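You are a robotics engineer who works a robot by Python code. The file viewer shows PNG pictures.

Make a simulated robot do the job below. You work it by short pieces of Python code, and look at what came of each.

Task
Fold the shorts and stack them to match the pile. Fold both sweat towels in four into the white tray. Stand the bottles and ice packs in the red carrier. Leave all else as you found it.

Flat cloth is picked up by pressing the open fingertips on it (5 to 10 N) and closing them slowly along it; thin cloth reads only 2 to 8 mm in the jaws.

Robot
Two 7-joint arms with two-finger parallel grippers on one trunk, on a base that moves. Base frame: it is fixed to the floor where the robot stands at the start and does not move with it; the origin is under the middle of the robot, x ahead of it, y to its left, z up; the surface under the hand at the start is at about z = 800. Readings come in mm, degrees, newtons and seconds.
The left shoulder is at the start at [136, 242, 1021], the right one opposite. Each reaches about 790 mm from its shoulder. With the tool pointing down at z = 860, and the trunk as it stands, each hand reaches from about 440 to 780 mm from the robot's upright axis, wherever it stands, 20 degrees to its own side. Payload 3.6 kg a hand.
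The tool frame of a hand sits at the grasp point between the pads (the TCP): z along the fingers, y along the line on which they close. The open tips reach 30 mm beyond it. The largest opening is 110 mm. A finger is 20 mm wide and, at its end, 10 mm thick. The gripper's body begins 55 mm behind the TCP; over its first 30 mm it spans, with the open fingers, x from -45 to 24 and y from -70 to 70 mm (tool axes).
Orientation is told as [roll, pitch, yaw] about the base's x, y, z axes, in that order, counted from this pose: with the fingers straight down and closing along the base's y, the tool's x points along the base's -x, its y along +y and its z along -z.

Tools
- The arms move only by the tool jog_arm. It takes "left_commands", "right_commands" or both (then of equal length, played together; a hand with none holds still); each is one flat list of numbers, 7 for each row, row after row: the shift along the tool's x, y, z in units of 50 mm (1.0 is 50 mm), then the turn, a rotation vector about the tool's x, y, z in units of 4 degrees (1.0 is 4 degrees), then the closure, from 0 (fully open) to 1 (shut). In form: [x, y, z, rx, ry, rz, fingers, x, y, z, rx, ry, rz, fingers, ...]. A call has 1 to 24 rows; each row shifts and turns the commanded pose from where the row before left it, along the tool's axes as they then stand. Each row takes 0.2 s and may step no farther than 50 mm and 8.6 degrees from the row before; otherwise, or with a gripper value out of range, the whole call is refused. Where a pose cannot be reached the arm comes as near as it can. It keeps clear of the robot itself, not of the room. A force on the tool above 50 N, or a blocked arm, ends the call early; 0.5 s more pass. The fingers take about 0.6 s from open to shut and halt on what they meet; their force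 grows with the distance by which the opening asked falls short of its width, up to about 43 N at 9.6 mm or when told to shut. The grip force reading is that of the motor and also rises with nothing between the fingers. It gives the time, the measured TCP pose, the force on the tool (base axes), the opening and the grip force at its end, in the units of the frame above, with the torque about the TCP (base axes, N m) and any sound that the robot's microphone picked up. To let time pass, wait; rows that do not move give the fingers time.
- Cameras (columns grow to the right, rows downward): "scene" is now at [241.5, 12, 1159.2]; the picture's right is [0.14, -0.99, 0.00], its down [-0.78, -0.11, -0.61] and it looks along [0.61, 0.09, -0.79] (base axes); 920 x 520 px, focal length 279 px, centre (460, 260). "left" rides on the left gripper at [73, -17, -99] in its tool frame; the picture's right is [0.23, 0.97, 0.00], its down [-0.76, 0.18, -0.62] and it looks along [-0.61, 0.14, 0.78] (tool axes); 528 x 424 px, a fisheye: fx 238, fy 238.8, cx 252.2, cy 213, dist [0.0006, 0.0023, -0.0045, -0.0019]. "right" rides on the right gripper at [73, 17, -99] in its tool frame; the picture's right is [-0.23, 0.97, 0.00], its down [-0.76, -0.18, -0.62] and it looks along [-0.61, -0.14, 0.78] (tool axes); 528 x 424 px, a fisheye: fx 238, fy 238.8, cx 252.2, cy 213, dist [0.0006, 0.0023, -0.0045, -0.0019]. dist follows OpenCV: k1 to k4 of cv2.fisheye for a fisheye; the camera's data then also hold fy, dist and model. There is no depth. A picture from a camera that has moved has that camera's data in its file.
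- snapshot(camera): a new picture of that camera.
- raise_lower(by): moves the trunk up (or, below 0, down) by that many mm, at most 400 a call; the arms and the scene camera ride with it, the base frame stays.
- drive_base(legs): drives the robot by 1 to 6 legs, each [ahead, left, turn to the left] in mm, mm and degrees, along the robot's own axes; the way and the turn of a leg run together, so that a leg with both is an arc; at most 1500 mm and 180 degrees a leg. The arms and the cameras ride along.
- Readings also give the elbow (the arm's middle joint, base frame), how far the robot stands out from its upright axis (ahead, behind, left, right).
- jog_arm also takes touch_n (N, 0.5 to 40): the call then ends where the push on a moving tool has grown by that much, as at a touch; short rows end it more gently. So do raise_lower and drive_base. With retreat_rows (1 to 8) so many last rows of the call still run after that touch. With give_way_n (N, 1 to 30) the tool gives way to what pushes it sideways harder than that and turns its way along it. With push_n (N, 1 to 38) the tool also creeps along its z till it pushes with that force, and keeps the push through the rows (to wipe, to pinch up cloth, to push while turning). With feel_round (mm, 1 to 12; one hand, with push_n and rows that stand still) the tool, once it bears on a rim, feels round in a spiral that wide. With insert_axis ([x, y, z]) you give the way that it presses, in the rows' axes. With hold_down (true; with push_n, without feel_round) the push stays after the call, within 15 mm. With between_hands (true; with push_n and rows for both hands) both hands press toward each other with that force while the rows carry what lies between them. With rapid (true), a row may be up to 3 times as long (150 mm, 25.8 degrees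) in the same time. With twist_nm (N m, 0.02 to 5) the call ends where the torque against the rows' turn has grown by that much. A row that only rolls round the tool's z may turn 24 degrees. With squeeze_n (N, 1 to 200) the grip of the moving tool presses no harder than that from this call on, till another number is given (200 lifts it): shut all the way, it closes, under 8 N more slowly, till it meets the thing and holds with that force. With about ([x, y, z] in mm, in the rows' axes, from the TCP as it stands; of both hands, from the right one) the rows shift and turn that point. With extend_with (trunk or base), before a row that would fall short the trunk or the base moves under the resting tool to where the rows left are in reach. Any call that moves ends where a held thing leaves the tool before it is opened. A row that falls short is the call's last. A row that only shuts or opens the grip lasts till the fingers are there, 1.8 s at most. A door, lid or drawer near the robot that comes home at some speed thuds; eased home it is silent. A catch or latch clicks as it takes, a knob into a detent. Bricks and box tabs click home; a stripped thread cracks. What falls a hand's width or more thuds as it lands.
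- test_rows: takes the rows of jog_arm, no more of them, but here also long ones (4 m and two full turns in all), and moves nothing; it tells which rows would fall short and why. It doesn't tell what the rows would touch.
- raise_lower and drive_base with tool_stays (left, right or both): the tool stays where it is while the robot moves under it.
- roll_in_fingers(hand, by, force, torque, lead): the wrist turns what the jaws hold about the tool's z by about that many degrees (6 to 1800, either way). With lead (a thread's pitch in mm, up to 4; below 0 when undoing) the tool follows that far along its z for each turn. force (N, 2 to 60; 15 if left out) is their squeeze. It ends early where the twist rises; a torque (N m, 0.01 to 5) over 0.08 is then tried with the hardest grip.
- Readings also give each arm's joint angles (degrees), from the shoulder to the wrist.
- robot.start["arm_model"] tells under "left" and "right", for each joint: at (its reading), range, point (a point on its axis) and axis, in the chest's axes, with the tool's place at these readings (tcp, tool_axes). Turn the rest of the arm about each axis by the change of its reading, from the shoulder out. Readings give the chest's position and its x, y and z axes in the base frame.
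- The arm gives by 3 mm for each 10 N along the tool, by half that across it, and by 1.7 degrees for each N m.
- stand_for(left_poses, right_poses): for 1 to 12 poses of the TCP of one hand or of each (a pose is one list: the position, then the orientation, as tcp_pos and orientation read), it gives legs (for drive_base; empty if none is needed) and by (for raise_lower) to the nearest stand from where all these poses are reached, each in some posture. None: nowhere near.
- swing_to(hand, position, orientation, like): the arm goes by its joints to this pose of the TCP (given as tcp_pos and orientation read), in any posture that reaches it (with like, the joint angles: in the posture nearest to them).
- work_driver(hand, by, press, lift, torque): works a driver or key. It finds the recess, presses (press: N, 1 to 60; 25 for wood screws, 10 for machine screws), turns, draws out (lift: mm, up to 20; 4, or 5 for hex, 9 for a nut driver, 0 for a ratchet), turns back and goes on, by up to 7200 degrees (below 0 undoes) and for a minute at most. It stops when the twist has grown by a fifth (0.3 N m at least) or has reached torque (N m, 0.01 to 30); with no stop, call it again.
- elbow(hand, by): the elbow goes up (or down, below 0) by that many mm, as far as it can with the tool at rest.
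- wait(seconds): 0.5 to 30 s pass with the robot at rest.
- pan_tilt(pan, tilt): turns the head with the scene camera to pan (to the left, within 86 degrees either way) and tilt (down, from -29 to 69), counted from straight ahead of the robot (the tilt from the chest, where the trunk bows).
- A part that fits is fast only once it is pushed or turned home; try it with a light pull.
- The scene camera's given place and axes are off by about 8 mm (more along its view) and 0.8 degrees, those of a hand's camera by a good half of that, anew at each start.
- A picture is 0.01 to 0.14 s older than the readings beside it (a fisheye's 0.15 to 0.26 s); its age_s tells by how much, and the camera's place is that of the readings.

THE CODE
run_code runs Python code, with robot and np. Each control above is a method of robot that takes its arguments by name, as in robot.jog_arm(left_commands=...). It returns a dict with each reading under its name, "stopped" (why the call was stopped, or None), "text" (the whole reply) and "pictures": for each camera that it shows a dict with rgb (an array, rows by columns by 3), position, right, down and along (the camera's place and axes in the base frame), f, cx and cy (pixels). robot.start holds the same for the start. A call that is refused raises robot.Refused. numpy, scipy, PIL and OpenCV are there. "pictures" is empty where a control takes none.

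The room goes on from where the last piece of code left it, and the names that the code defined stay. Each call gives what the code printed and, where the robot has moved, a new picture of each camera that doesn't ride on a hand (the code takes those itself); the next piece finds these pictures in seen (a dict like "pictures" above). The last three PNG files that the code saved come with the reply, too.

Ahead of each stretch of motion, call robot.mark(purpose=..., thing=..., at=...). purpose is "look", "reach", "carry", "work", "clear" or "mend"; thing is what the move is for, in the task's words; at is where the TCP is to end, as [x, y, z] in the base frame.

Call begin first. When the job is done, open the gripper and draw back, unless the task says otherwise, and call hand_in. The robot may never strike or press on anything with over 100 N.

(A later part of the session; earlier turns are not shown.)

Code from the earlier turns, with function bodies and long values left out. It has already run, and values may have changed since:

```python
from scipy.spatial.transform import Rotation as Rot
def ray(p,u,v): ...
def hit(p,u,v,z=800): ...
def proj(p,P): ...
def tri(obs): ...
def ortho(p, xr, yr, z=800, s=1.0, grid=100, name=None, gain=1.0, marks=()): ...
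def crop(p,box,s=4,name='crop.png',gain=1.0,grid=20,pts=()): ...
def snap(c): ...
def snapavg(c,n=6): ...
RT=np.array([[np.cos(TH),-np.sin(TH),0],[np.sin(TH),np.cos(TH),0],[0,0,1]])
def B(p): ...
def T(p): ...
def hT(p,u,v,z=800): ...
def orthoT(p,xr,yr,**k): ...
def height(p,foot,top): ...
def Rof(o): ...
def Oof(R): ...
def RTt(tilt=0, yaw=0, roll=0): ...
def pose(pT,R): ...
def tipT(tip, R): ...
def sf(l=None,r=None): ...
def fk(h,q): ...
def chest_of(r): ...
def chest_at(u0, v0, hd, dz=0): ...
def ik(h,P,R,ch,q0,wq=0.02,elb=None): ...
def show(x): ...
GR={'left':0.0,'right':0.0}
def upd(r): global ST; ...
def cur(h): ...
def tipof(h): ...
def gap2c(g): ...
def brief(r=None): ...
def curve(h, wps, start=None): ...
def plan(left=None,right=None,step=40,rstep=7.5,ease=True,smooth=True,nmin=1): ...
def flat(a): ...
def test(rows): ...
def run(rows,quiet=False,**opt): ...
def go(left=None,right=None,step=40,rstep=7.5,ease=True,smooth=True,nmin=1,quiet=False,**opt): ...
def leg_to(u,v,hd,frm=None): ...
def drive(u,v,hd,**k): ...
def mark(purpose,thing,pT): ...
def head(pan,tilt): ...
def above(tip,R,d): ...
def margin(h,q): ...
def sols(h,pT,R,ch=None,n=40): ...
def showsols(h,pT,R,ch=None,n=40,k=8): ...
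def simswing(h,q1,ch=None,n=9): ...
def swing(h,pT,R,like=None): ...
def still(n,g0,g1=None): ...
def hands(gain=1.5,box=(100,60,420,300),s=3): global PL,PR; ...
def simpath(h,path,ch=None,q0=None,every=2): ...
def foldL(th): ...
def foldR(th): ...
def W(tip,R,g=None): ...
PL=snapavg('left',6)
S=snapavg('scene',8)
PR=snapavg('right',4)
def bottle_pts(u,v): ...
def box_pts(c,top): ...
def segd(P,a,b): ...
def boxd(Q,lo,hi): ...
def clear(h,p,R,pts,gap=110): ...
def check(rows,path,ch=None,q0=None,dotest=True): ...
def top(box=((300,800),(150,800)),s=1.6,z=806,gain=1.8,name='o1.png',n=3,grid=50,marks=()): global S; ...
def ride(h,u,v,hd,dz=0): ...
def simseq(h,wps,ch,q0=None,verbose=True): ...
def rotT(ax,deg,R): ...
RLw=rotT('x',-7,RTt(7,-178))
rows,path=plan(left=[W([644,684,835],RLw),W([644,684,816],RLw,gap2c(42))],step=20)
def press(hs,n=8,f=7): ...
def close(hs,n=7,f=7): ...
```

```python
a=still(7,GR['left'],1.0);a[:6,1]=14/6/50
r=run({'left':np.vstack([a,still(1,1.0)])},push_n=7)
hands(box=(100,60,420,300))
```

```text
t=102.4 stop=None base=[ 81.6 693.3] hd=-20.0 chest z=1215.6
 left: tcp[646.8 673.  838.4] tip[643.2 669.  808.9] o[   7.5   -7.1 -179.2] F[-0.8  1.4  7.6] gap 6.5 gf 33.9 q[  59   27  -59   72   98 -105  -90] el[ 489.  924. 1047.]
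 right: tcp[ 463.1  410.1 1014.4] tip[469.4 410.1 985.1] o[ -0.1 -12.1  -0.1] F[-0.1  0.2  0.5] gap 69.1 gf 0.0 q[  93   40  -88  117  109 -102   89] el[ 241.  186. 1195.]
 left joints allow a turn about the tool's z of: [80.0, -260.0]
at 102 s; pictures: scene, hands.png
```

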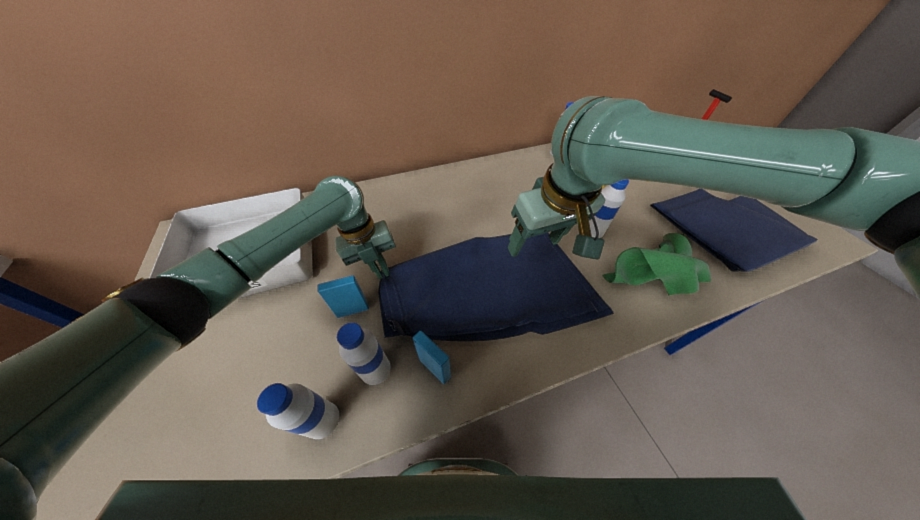

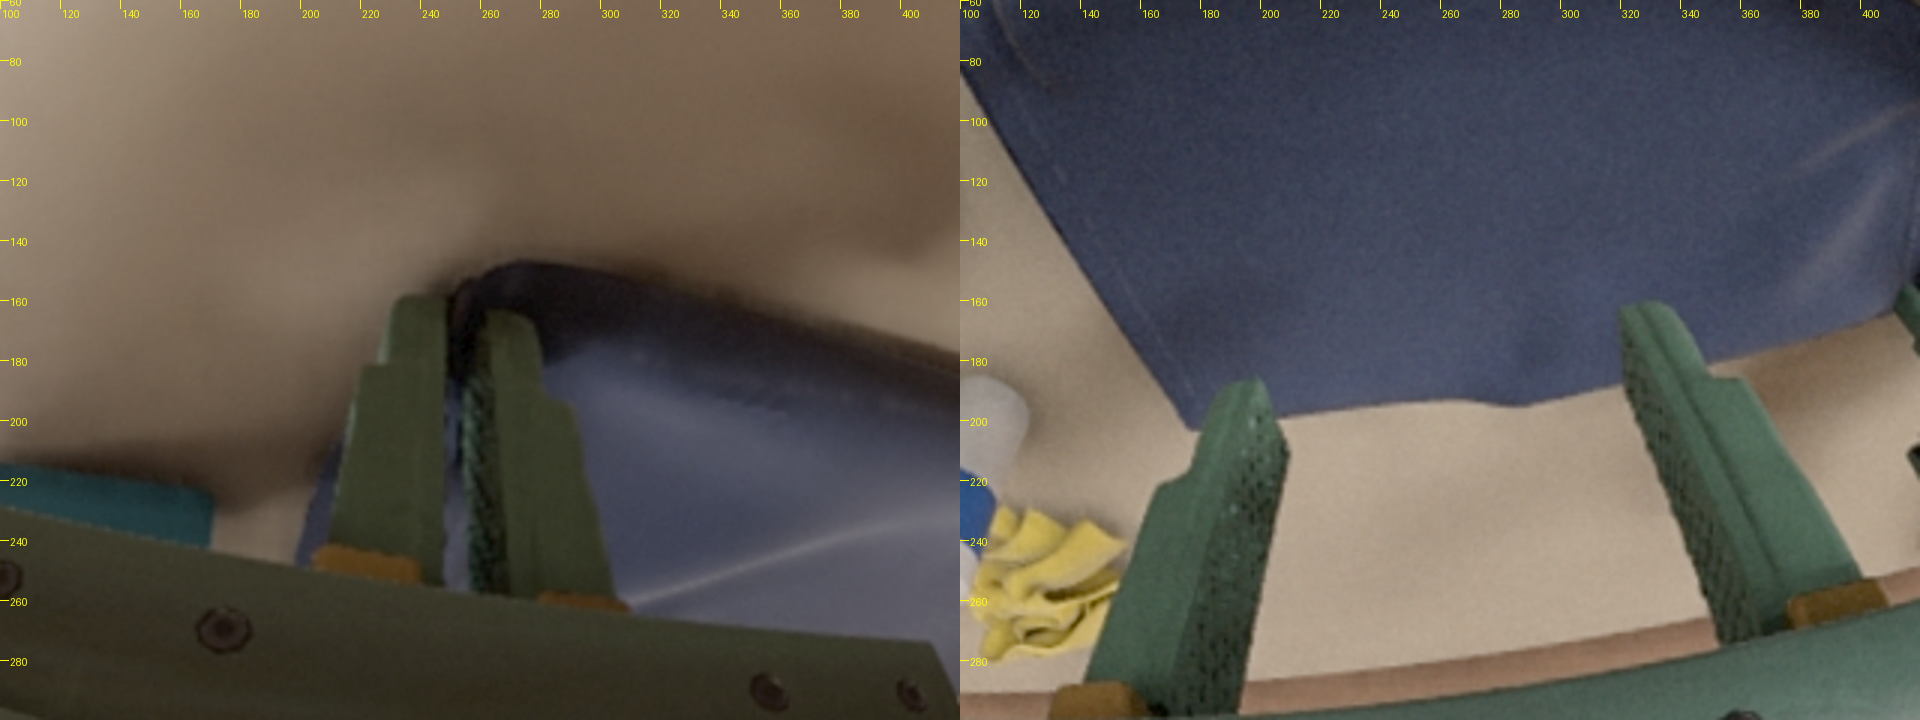

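```python
mark('work','shorts, lift the waistband',[648,600,915])
rows,path=plan(left=[W([645,660,845],rotT('x',-3,RTt(5,-178)),1.0),W([648,612,885],RTt(3,-178),1.0)],right=[W([470,450,975],RTt(12,0)),W([470,500,960],RTt(10,0),gap2c(70))],step=20)
if check(rows,path):
    run(rows);S=snapavg('scene',5);crop(S,(330,200,540,370),s=6,name='c1.png',gain=2.0,grid=10);hands(box=(0,0,528,424),s=1.8,gain=1.9)
```

```text
left n 7 clear (20, 'iB/body', 0) ik err 0.0 margin 40 q [  72.   17.  -66.   68.  104. -118.  -73.] elb [ 512.  861. 1094.]
  right n 7 clear (99, 'iA/fing', 6) ik err 0.0 margin 27 q [  92.   25.  -92.  113.  107. -102.  101.] elb [ 300.  242. 1187.]
  every row is in reach
t=104.2 stop=None base=[ 81.6 693.3] hd=-20.0 chest z=1215.4
 left: tcp[649.5 611.5 911.5] tip[647.8 611.6 881.5] o[  -0.3   -3.2 -178. ] F[-0.5  0.3 -0.9] gap 3.1 gf 42.5 q[  72   17  -66   68  104 -119  -73] el[ 512.  860. 1092.]
 right: tcp[466.1 499.2 989.5] tip[471.2 499.3 959.9] o[ 0.3 -9.8  0. ] F[-0.3  0.1  0.2] gap 69.1 gf 0.0 q[  92   25  -92  113  107 -102  101] el[ 300.  242. 1189.]
 left joints allow a turn about the tool's z of: [100.0, -250.0] | right joints allow a turn about the tool's z of: [70.0, -290.0]
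at 104 s; pictures: scene, c1.png, hands.png
```

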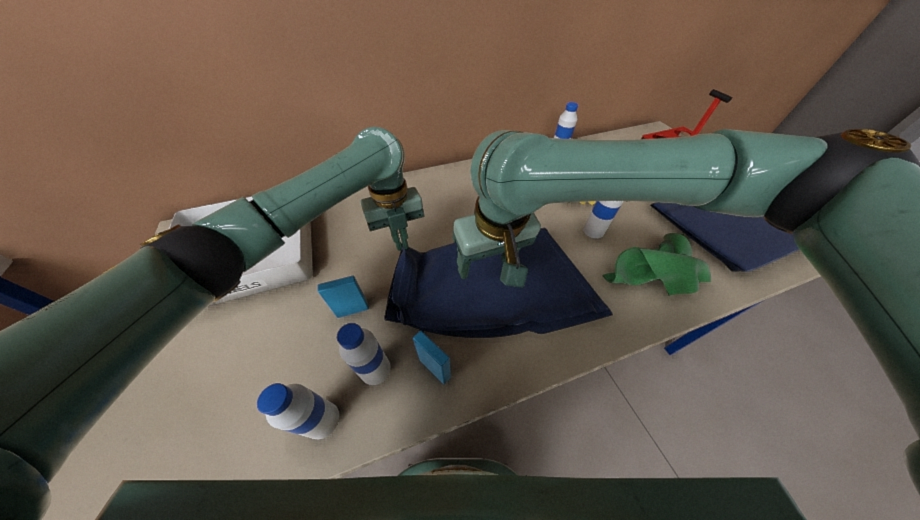

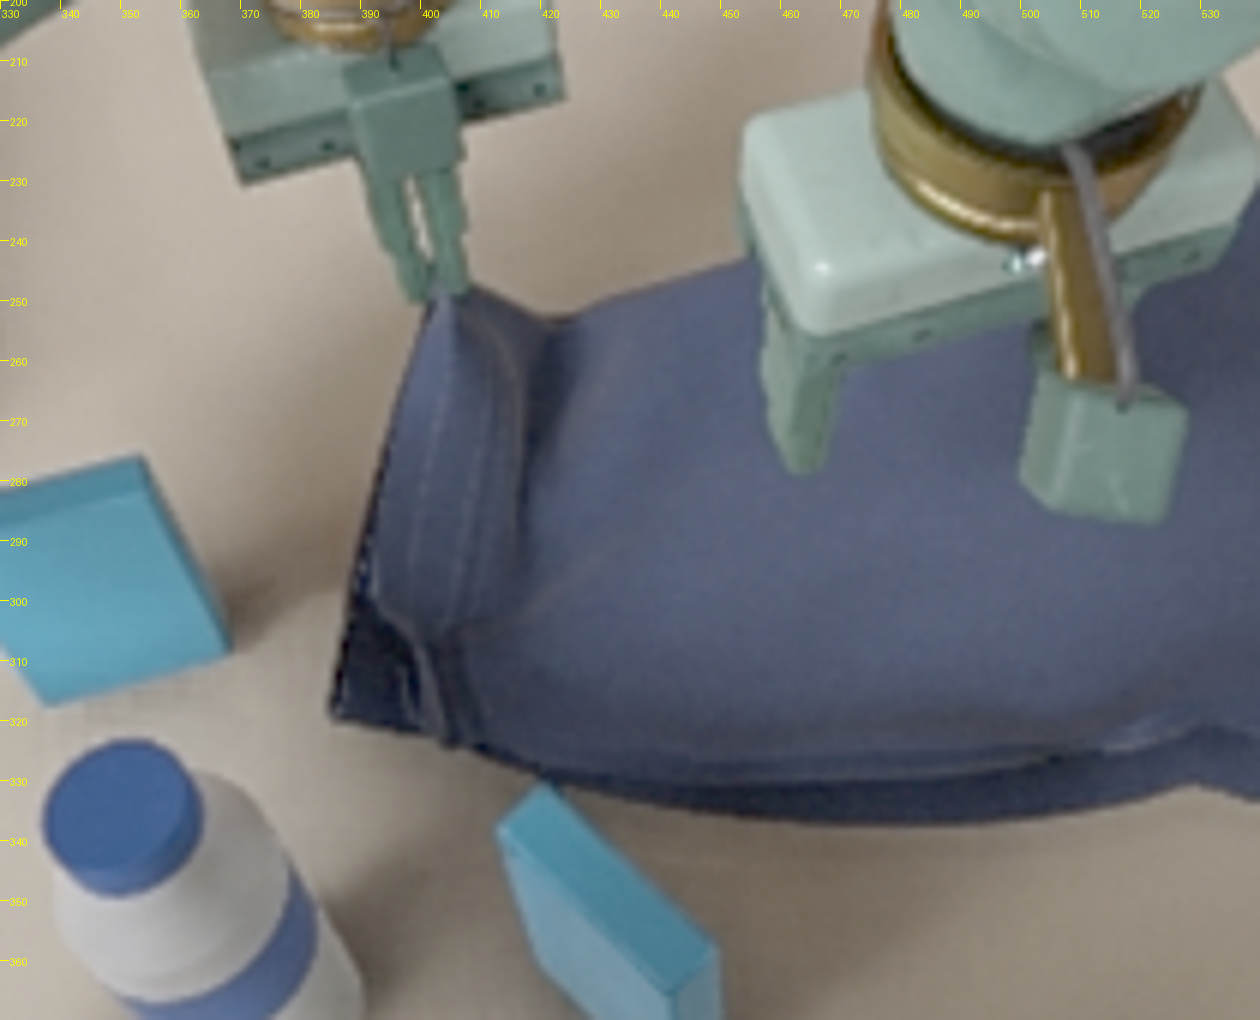

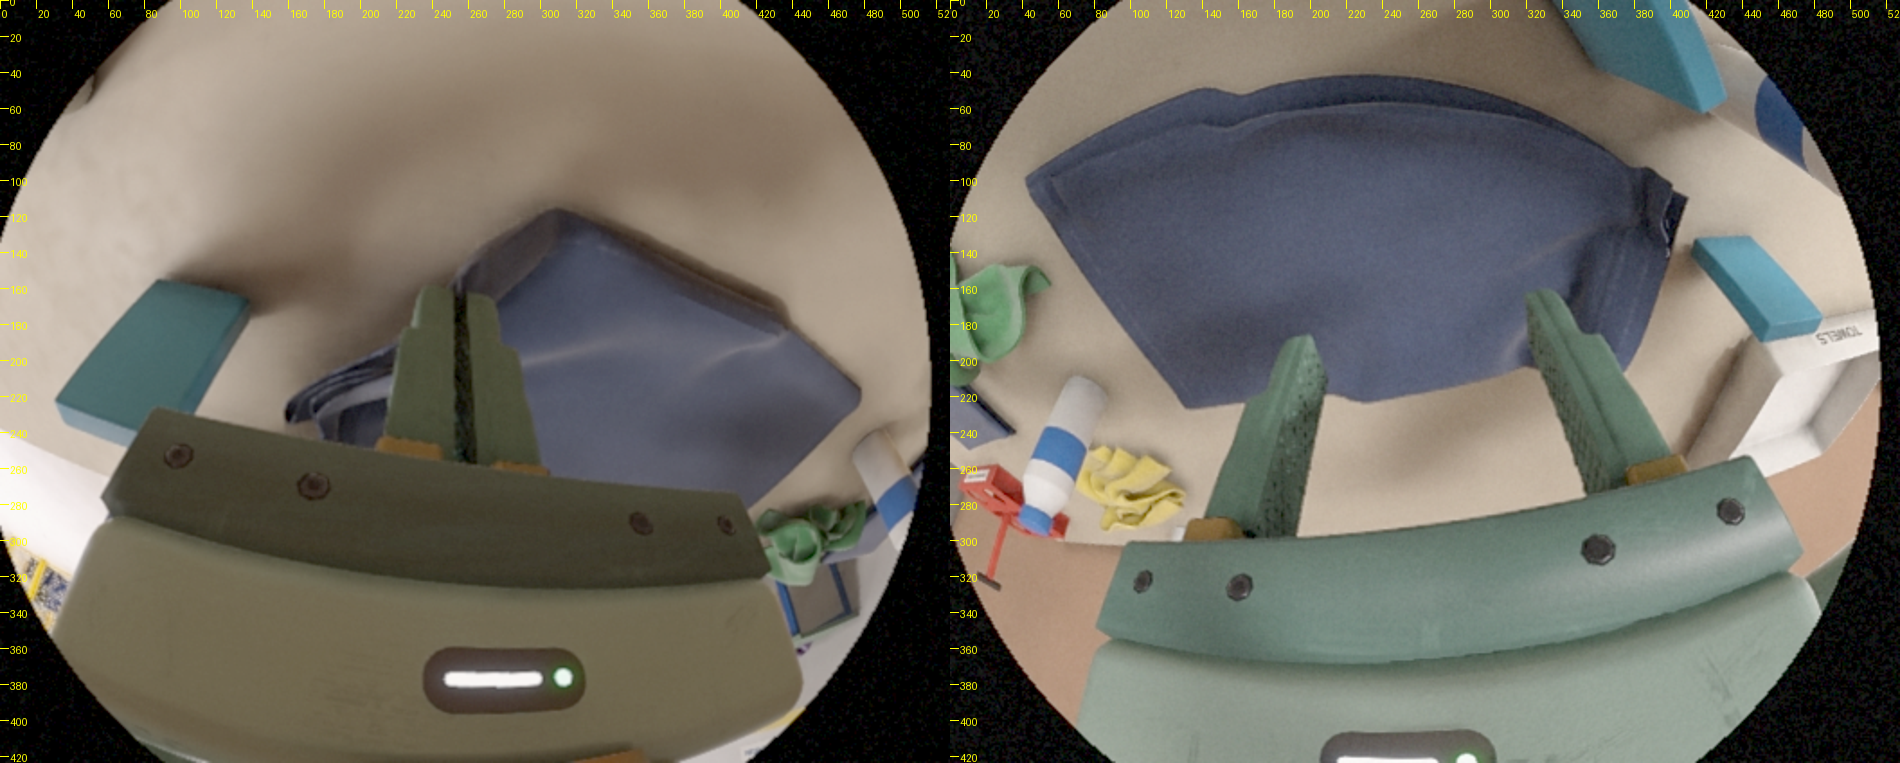

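```python
rows,path=plan(left=[W([660,540,945],RTt(3,-172),1.0)],right=[W([450,510,1000],RTt(15,0),gap2c(70))],step=20)
if check(rows,path):
    run(rows);S=snapavg('scene',5);crop(S,(330,170,560,360),s=6,name='c1.png',gain=2.0,grid=10);hands(box=(0,0,528,424),s=1.8,gain=1.9)
```

```text
left n 6 clear (88, 'iB/body', 0) ik err 0.0 margin 26 q [  82.    3.  -65.   49.  107. -121.  -69.] elb [ 508.  780. 1143.]
  right n 6 clear (100, 'iA/fing', 0) ik err 0.0 margin 22 q [  98.   26.  -91.  122.  108. -103.  110.] elb [ 298.  237. 1218.]
  every row is in reach
t=106.1 stop=None base=[ 81.6 693.3] hd=-20.0 chest z=1216.7
 left: tcp[660.9 539.3 975.6] tip[659.6 539.1 945.6] o[   0.    -2.5 -172. ] F[-0.3  0.3 -0.9] gap 3.1 gf 43.0 q[  82    3  -65   50  107 -121  -69] el[ 508.  781. 1143.]
 right: tcp[ 441.1  510.2 1028.9] tip[ 448.9  510.  1000. ] o[ -0.4 -15.2   0.1] F[0. 0. 0.] gap 69.1 gf 0.0 q[  98   26  -91  123  108 -104  110] el[ 298.  237. 1217.]
 left joints allow a turn about the tool's z of: [100.0, -250.0] | right joints allow a turn about the tool's z of: [60.0, -310.0]
at 107 s; pictures: scene, c1.png, hands.png
```

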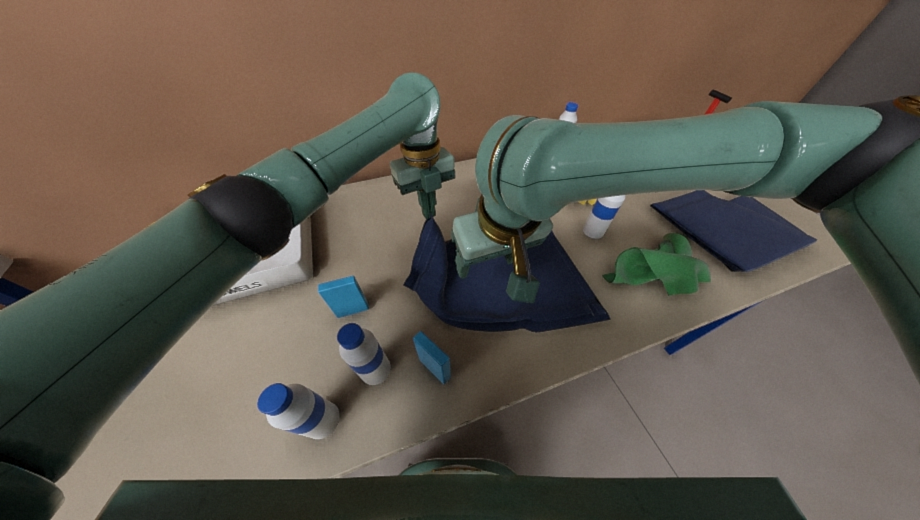

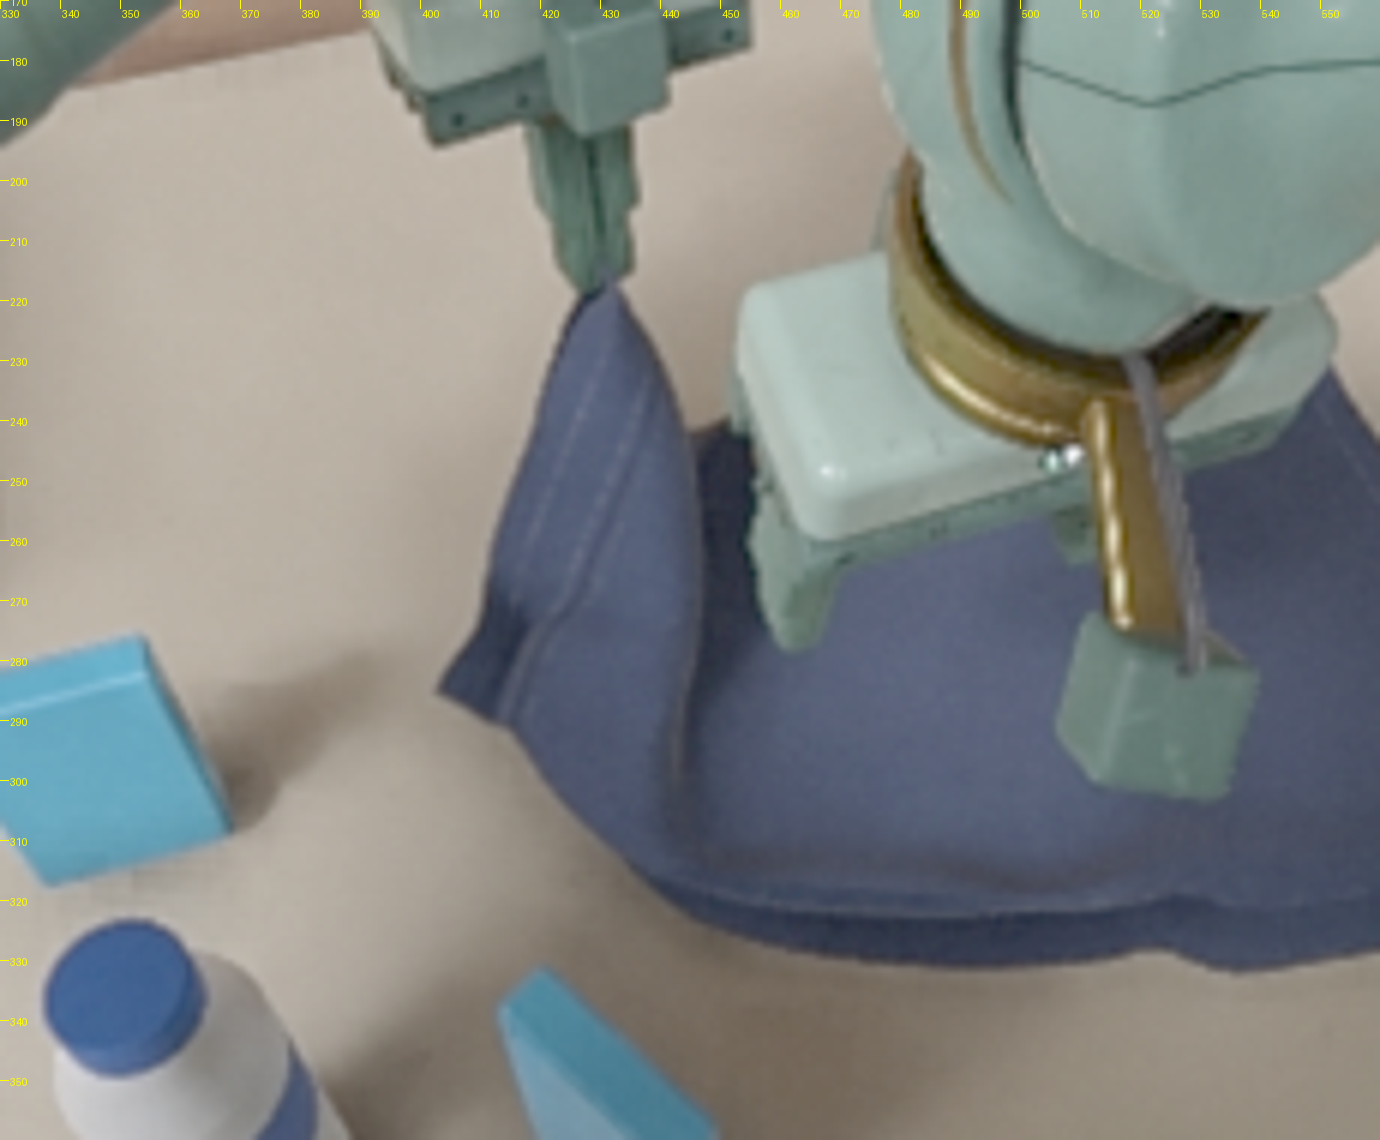

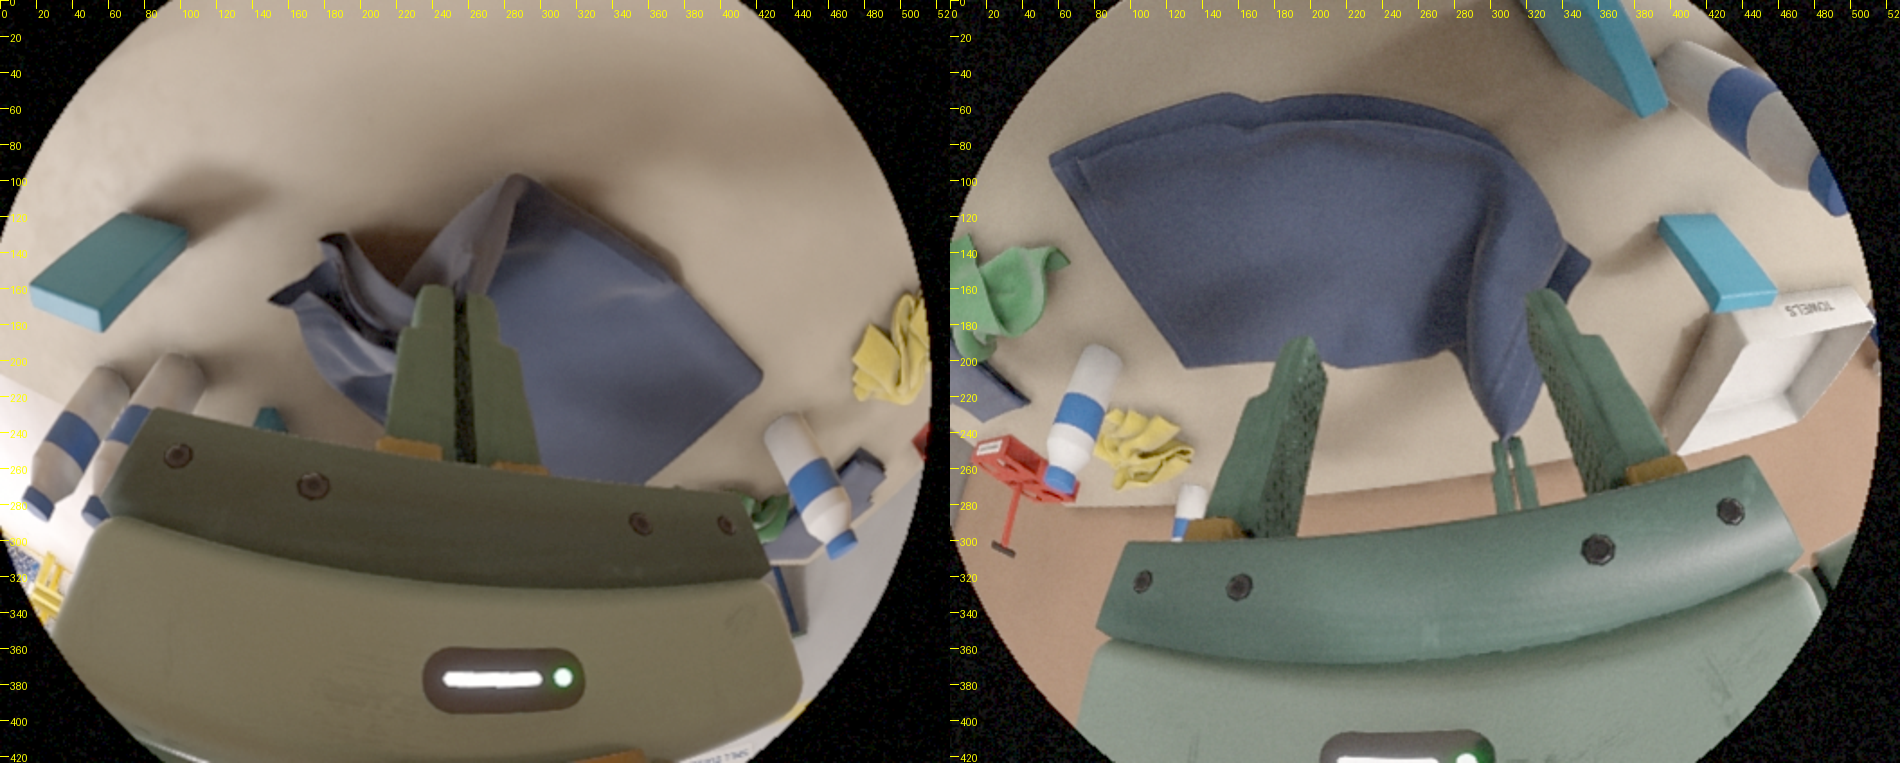

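```python
mark('work','shorts, draw the waistband clear of the ice packs',[770,595,910])
drive(158,633,-12)
p=tipof('left');print(p)
rows,path=plan(left=[W([772,575,915],RTt(-3,-178),1.0),W([778,598,882],RTt(-5,-185),1.0)],right=[W([540,520,995],RTt(18,5)),W([535,540,985],RTt(22,10),gap2c(70))],step=15)
if check(rows,path):
    run(rows);top(box=((300,900),(150,850)),s=1.6,n=4);hands(box=(0,0,528,424),s=1.8,gain=1.9)
```

```text
t=108.7 stop=None base=[153.4 629.9] hd=-12.0 chest z=1216.6
 left: tcp[752.  562.5 975.7] tip[750.8 562.2 945.7] o[   0.    -2.5 -164. ] F[-0.5 -0.3 -0.9] gap 3.1 gf 43.4 q[  82    3  -65   49  107 -121  -69] el[ 566.  779. 1143.]
 right: tcp[ 538.5  502.3 1029. ] tip[ 546.3  503.2 1000.1] o[ -0.4 -15.2   8.2] F[-0.6  0.   0.2] gap 69.1 gf 0.2 q[  98   26  -91  123  108 -104  110] el[ 436.  212. 1217.]
[750.8 562.2 945.7]
  left n 7 clear (138, 'b4/upper', 6) ik err 0.0 margin 26 q [  75.    9.  -67.   54.   91. -107.  -99.] elb [ 561.  811. 1107.]
  right n 7 clear (125, 'iA/fing', 6) ik err 0.0 margin 17 q [  95.   20.  -94.  127.   97. -104.  119.] elb [ 449.  236. 1202.]
  every row is in reach
t=110.5 stop=None base=[153.4 629.9] hd=-12.0 chest z=1216.6
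 left: tcp[775.6 597.9 910.8] tip[778.2 597.8 880.9] o[ -0.2   4.9 175. ] F[ 0.3 -0.8 -0.3] gap 3.1 gf 42.8 q[  74    8  -66   54   91 -108  -98] el[ 561.  810. 1105.]
 right: tcp[ 524.2  538.  1012.6] tip[535.2 540.  984.8] o[  0.2 -21.9   9.9] F[-0.4  0.5  0.3] gap 69.1 gf 0.0 q[  95   20  -94  127   97 -103  119] el[ 449.  237. 1204.]
 left joints allow a turn about the tool's z of: [70.0, -270.0] | right joints allow a turn about the tool's z of: [50.0, -290.0]
at 111 s; pictures: scene, o1.png, hands.png
```

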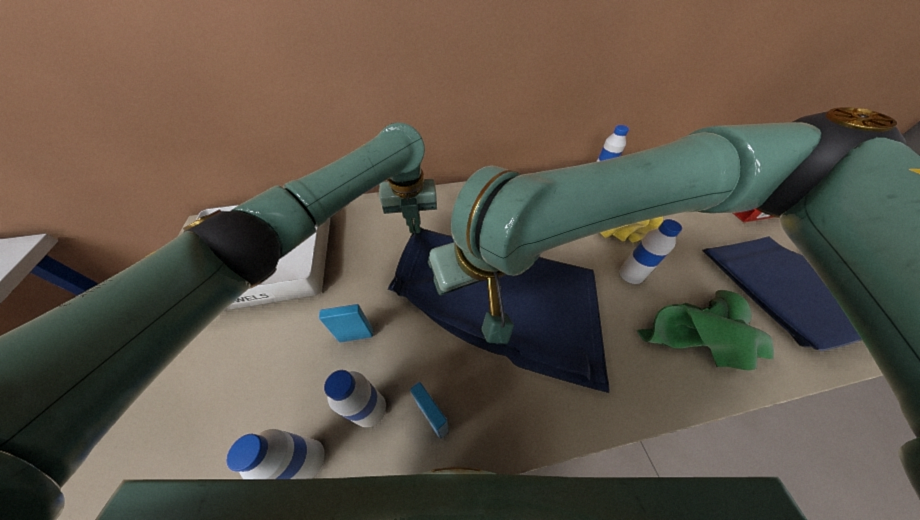

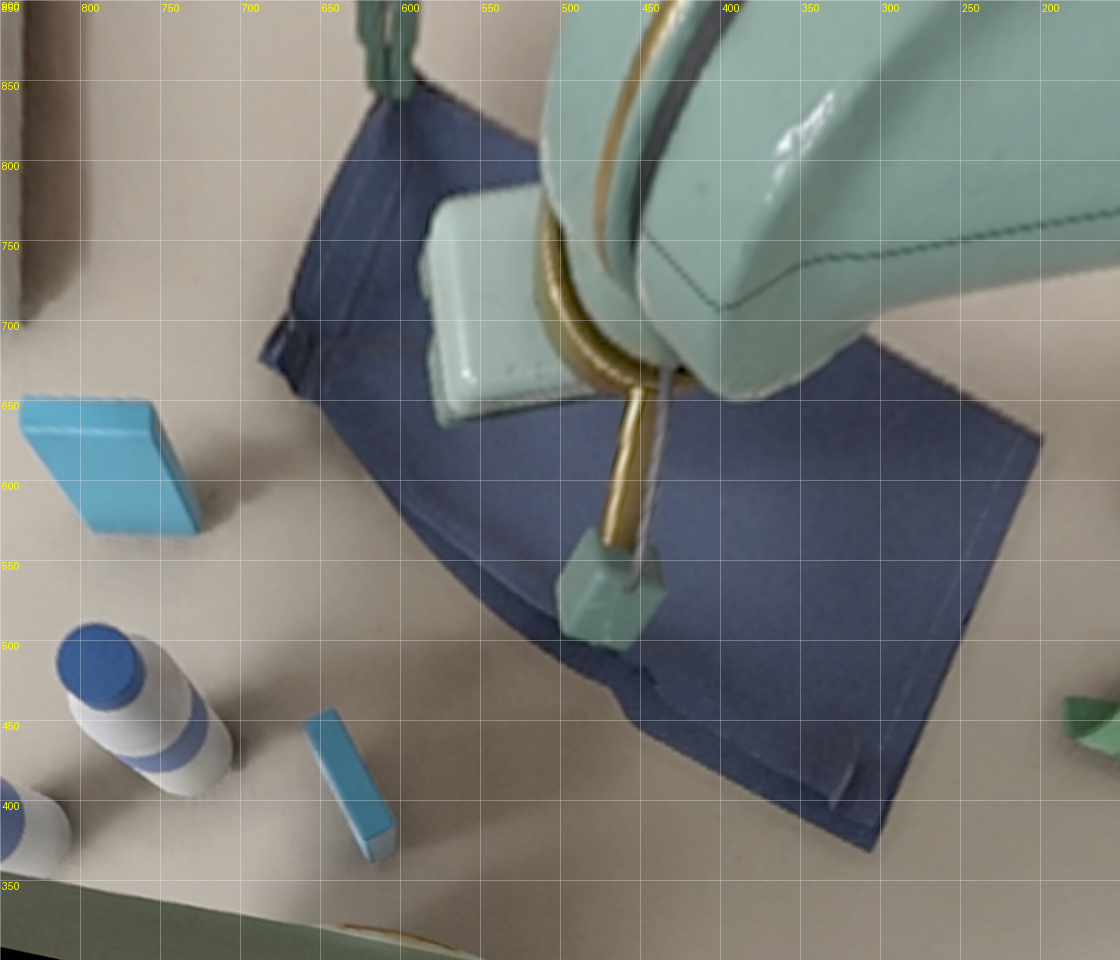

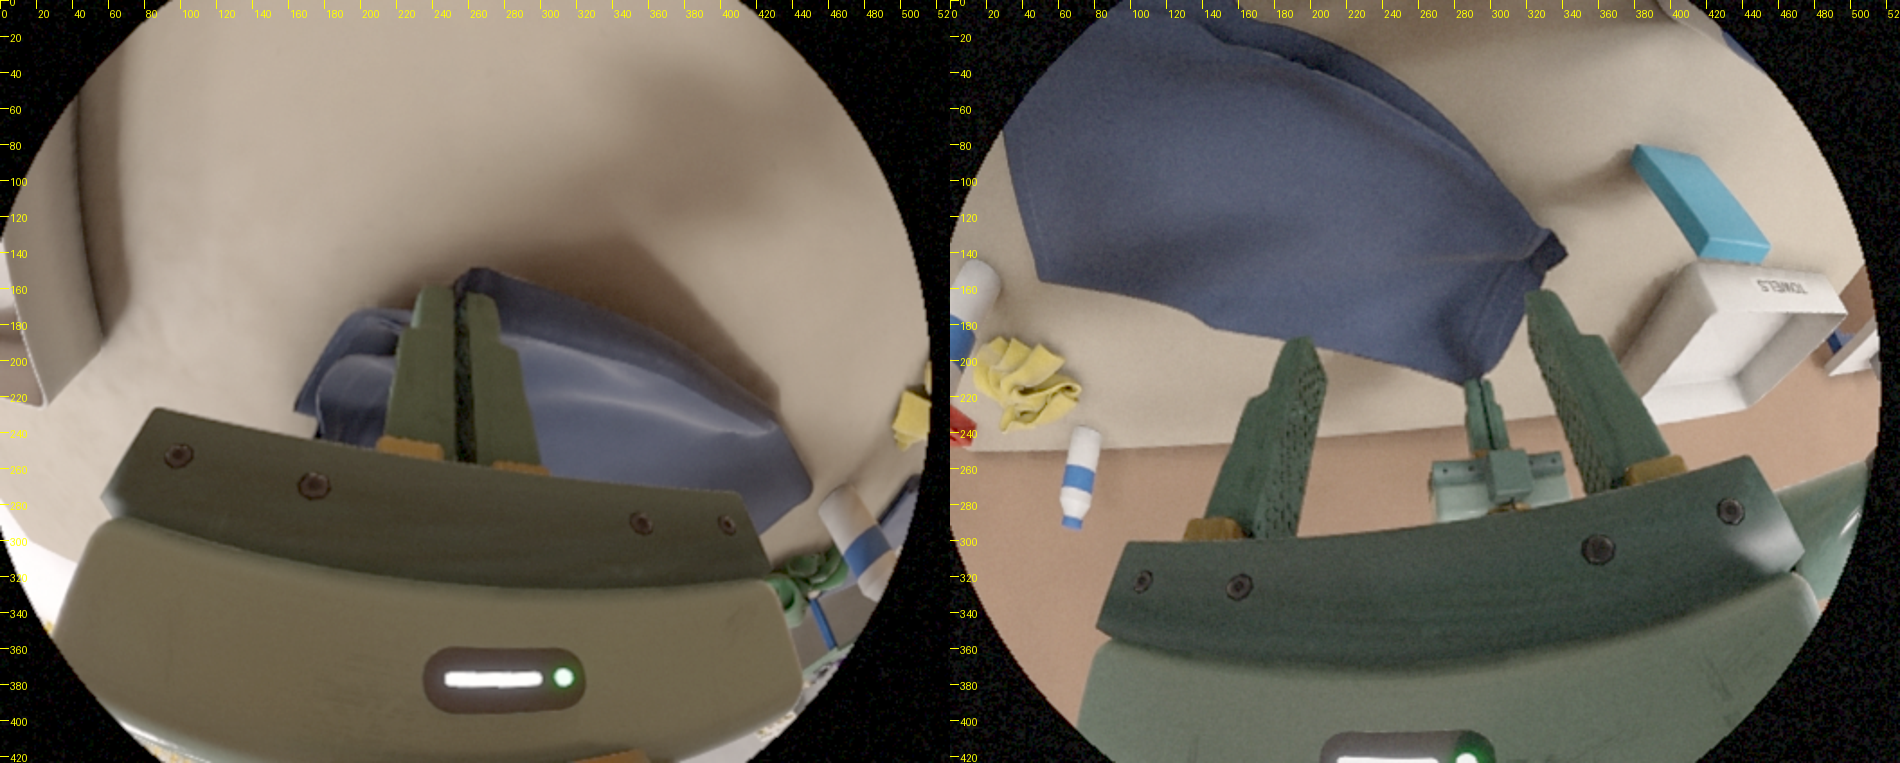

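```python
PL=snapavg('left',5);PR=snapavg('right',5);S=snapavg('scene',6)
crop(S,(375,220,455,330),s=9,name='c1.png',gain=2.4,grid=10)
crop(PR,(260,90,370,225),s=8,name='c2.png',gain=2.2,grid=10)
crop(PL,(140,135,290,260),s=7,name='c3.png',gain=2.0,grid=10)
```

```text
at 111 s; pictures: c1.png, c2.png, c3.png
```

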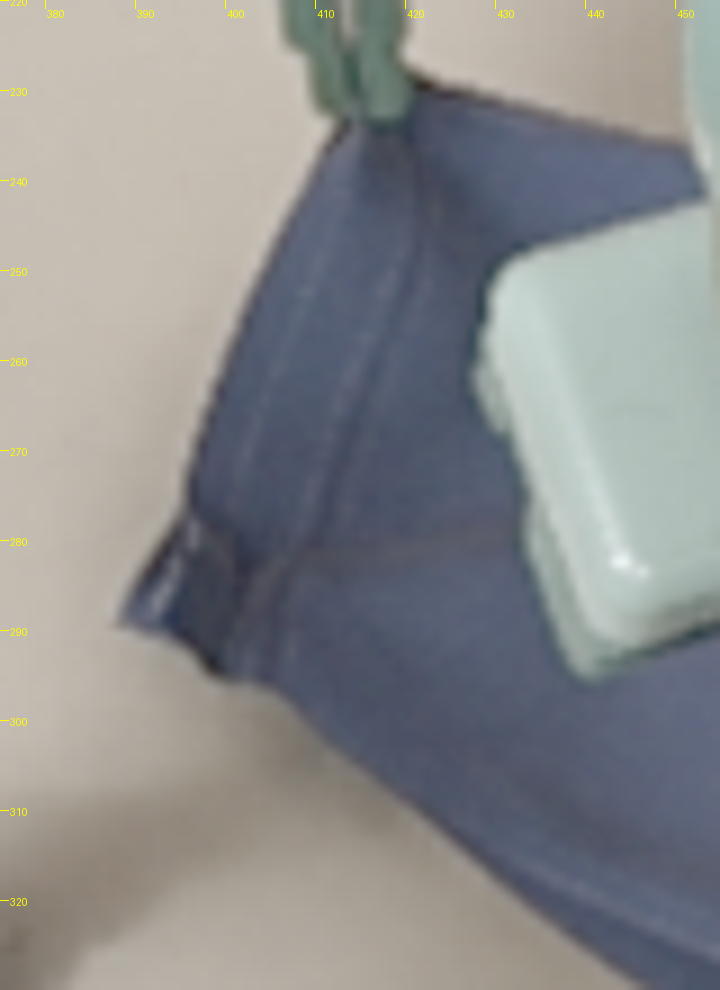

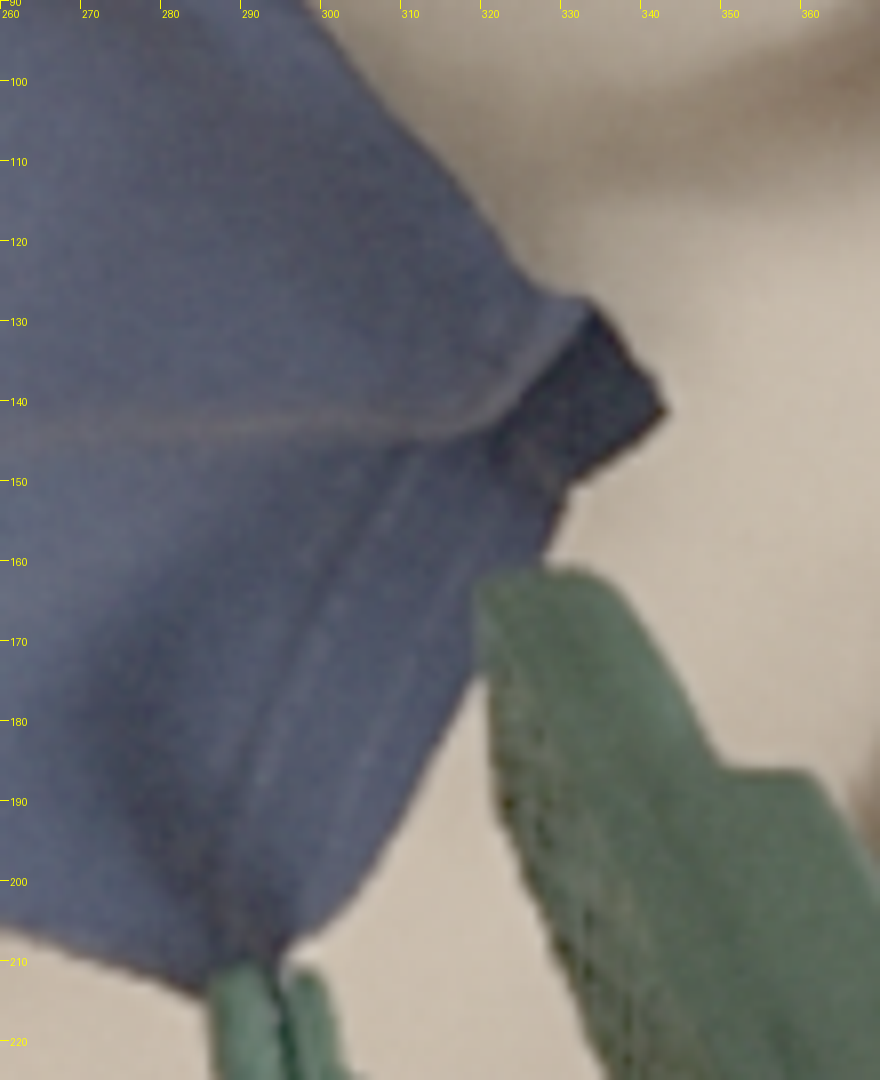

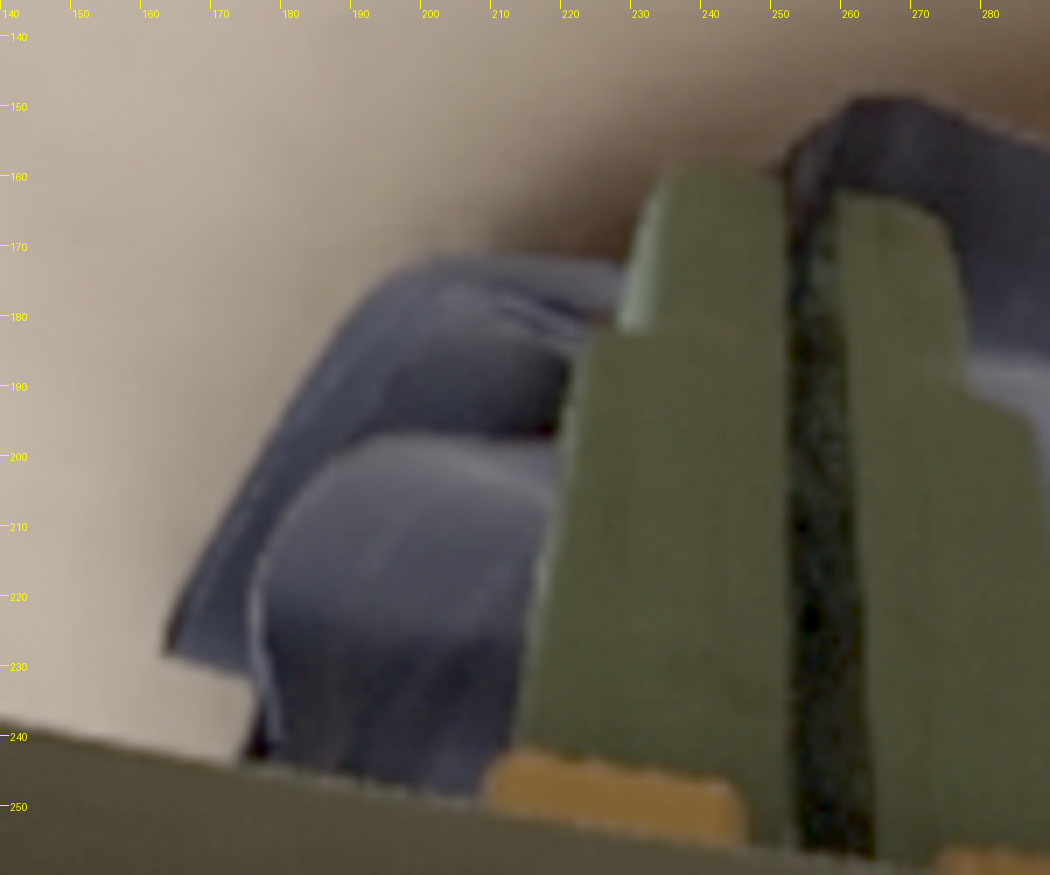

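```python
print('lower',show(tri([(S,388,289.5),(PL,163,228.5)])))
print('upper',show(tri([(PR,343.5,141),(PL,173.5,244)])), show(tri([(PR,343.5,141),(S,392.5,290)])))
print('seam end',show(tri([(PR,334,127.5),(S,399,296)])))
print('band',show(tri([(PR,331,151),(S,395.5,277)])))
print('ltip',show(tri([(PR,294,209),(S,414,234)])),tipof('left'))
for z in (803,815,830): print(z,hT(S,388,289.5,z),hT(PL,163,228.5,z),hT(PR,343.5,141,z),hT(PR,334,127.5,z),hT(S,399,296,z))
```

```text
lower (array([670.9, 686.3, 810. ]), [array([0.9, 0. ]), array([-1.6, -0.1])])
upper (array([658.6, 678.8, 825.7]), [array([-6.6, -1.1]), array([-8.8,  2.4])]) (array([635.8, 672.5, 854.9]), [array([-0.8,  1.4]), array([-0.4,  1. ])])
seam end (array([629.7, 663.1, 834.7]), [array([-1. ,  2.1]), array([-0.5,  1.5])])
band (array([680. , 668.3, 834.2]), [array([-1.7,  2.7]), array([-0.9,  2.1])])
ltip (array([766.3, 610.7, 877.8]), [array([-0.8,  0.6]), array([-0.6,  0.5])]) [778.2 597.8 880.9]
803 [676.2 689.4 803. ] [665.3 686.8 803. ] [683.2 704.7 803. ] [652.9 680.3 803. ] [653.3 665.7 803. ]
815 [668.1 687.4 815. ] [675.2 682.5 815. ] [671.6 697.4 815. ] [642.7 674.1 815. ] [645.8 664.2 815. ]
830 [658.  684.9 830. ] [687.6 677.  830. ] [657.2 688.2 830. ] [629.9 666.2 830. ] [636.3 662.4 830. ]
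at 111 s; pictures: none, as the robot has not moved
```

```python
def ao(phi):
    t=np.radians(phi);return np.array([-np.sin(t),np.cos(t),0]),np.array([-np.cos(t),-np.sin(t),0])
mark('reach','shorts, leg end',[650,358,840])
drive(162,600,0,tool_stays='left')
RC=RTt(20,-22)
rows,path=plan(left=[W([782,600,860],RTt(-8,-192),1.0),W([785,601,832],RTt(-8,-198),1.0)],right=[W([620,430,930],RTt(20,-5),0.0),W([655,357,835],RC,0.0)],step=35)
if check(rows,path):
    run(rows);top(box=((300,900),(150,850)),s=1.4,n=4);PR=snapavg('right',3);orthoT(PR,(450,850),(130,600),s=2.4,z=806,gain=1.8,name='o2.png',grid=50)
```

```text
t=113.3 stop=None base=[166.9 596.1] hd=-0.4 chest z=1216.9
 left: tcp[775.  595.2 911.5] tip[777.6 594.9 881.6] o[  0.1   4.9 174.8] F[-0.  -0.3 -0.6] gap 3.1 gf 42.7 q[  78  -10  -66   33   86 -101 -114] el[ 521.  760. 1127.]
 right: tcp[ 543.4  583.9 1012.8] tip[553.7 588.1 985. ] o[  0.2 -21.9  21.6] F[-0.2 -0.   0.4] gap 69.1 gf 0.1 q[  95   20  -94  127   97 -103  119] el[ 531.  274. 1204.]
  left n 10 clear (107, 'b4/upper', 9) ik err 0.0 margin 13 q [  74.  -10.  -68.   28.   81.  -88. -135.] elb [ 514.  758. 1108.]
  right n 10 clear (132, 'iB/fing', 0) ik err 0.0 margin 15 q [ 78.  47. -99. 109.  74. -88. 119.] elb [ 448.  147. 1134.]
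  every row is in reach
t=115.9 stop=None base=[166.9 596.1] hd=-0.4 chest z=1217.0
 left: tcp[781.  601.7 862.2] tip[785.  600.4 832.5] o[  0.1   8.  162. ] F[0.5 0.1 0.4] gap 3.1 gf 43.5 q[  74  -10  -68   29   80  -88 -135] el[ 514.  759. 1107.]
 right: tcp[645.2 360.7 862.8] tip[654.6 356.9 834.6] o[ -0.1 -19.8 -21.8] F[-0.1 -0.  -0.1] gap 110.0 gf 0.1 q[ 78  47 -98 109  74 -88 119] el[ 448.  147. 1134.]
 left joints allow a turn about the tool's z of: [30.0, -310.0] | right joints allow a turn about the tool's z of: [50.0, -300.0]
at 116 s; pictures: scene, o1.png, o2.png
```

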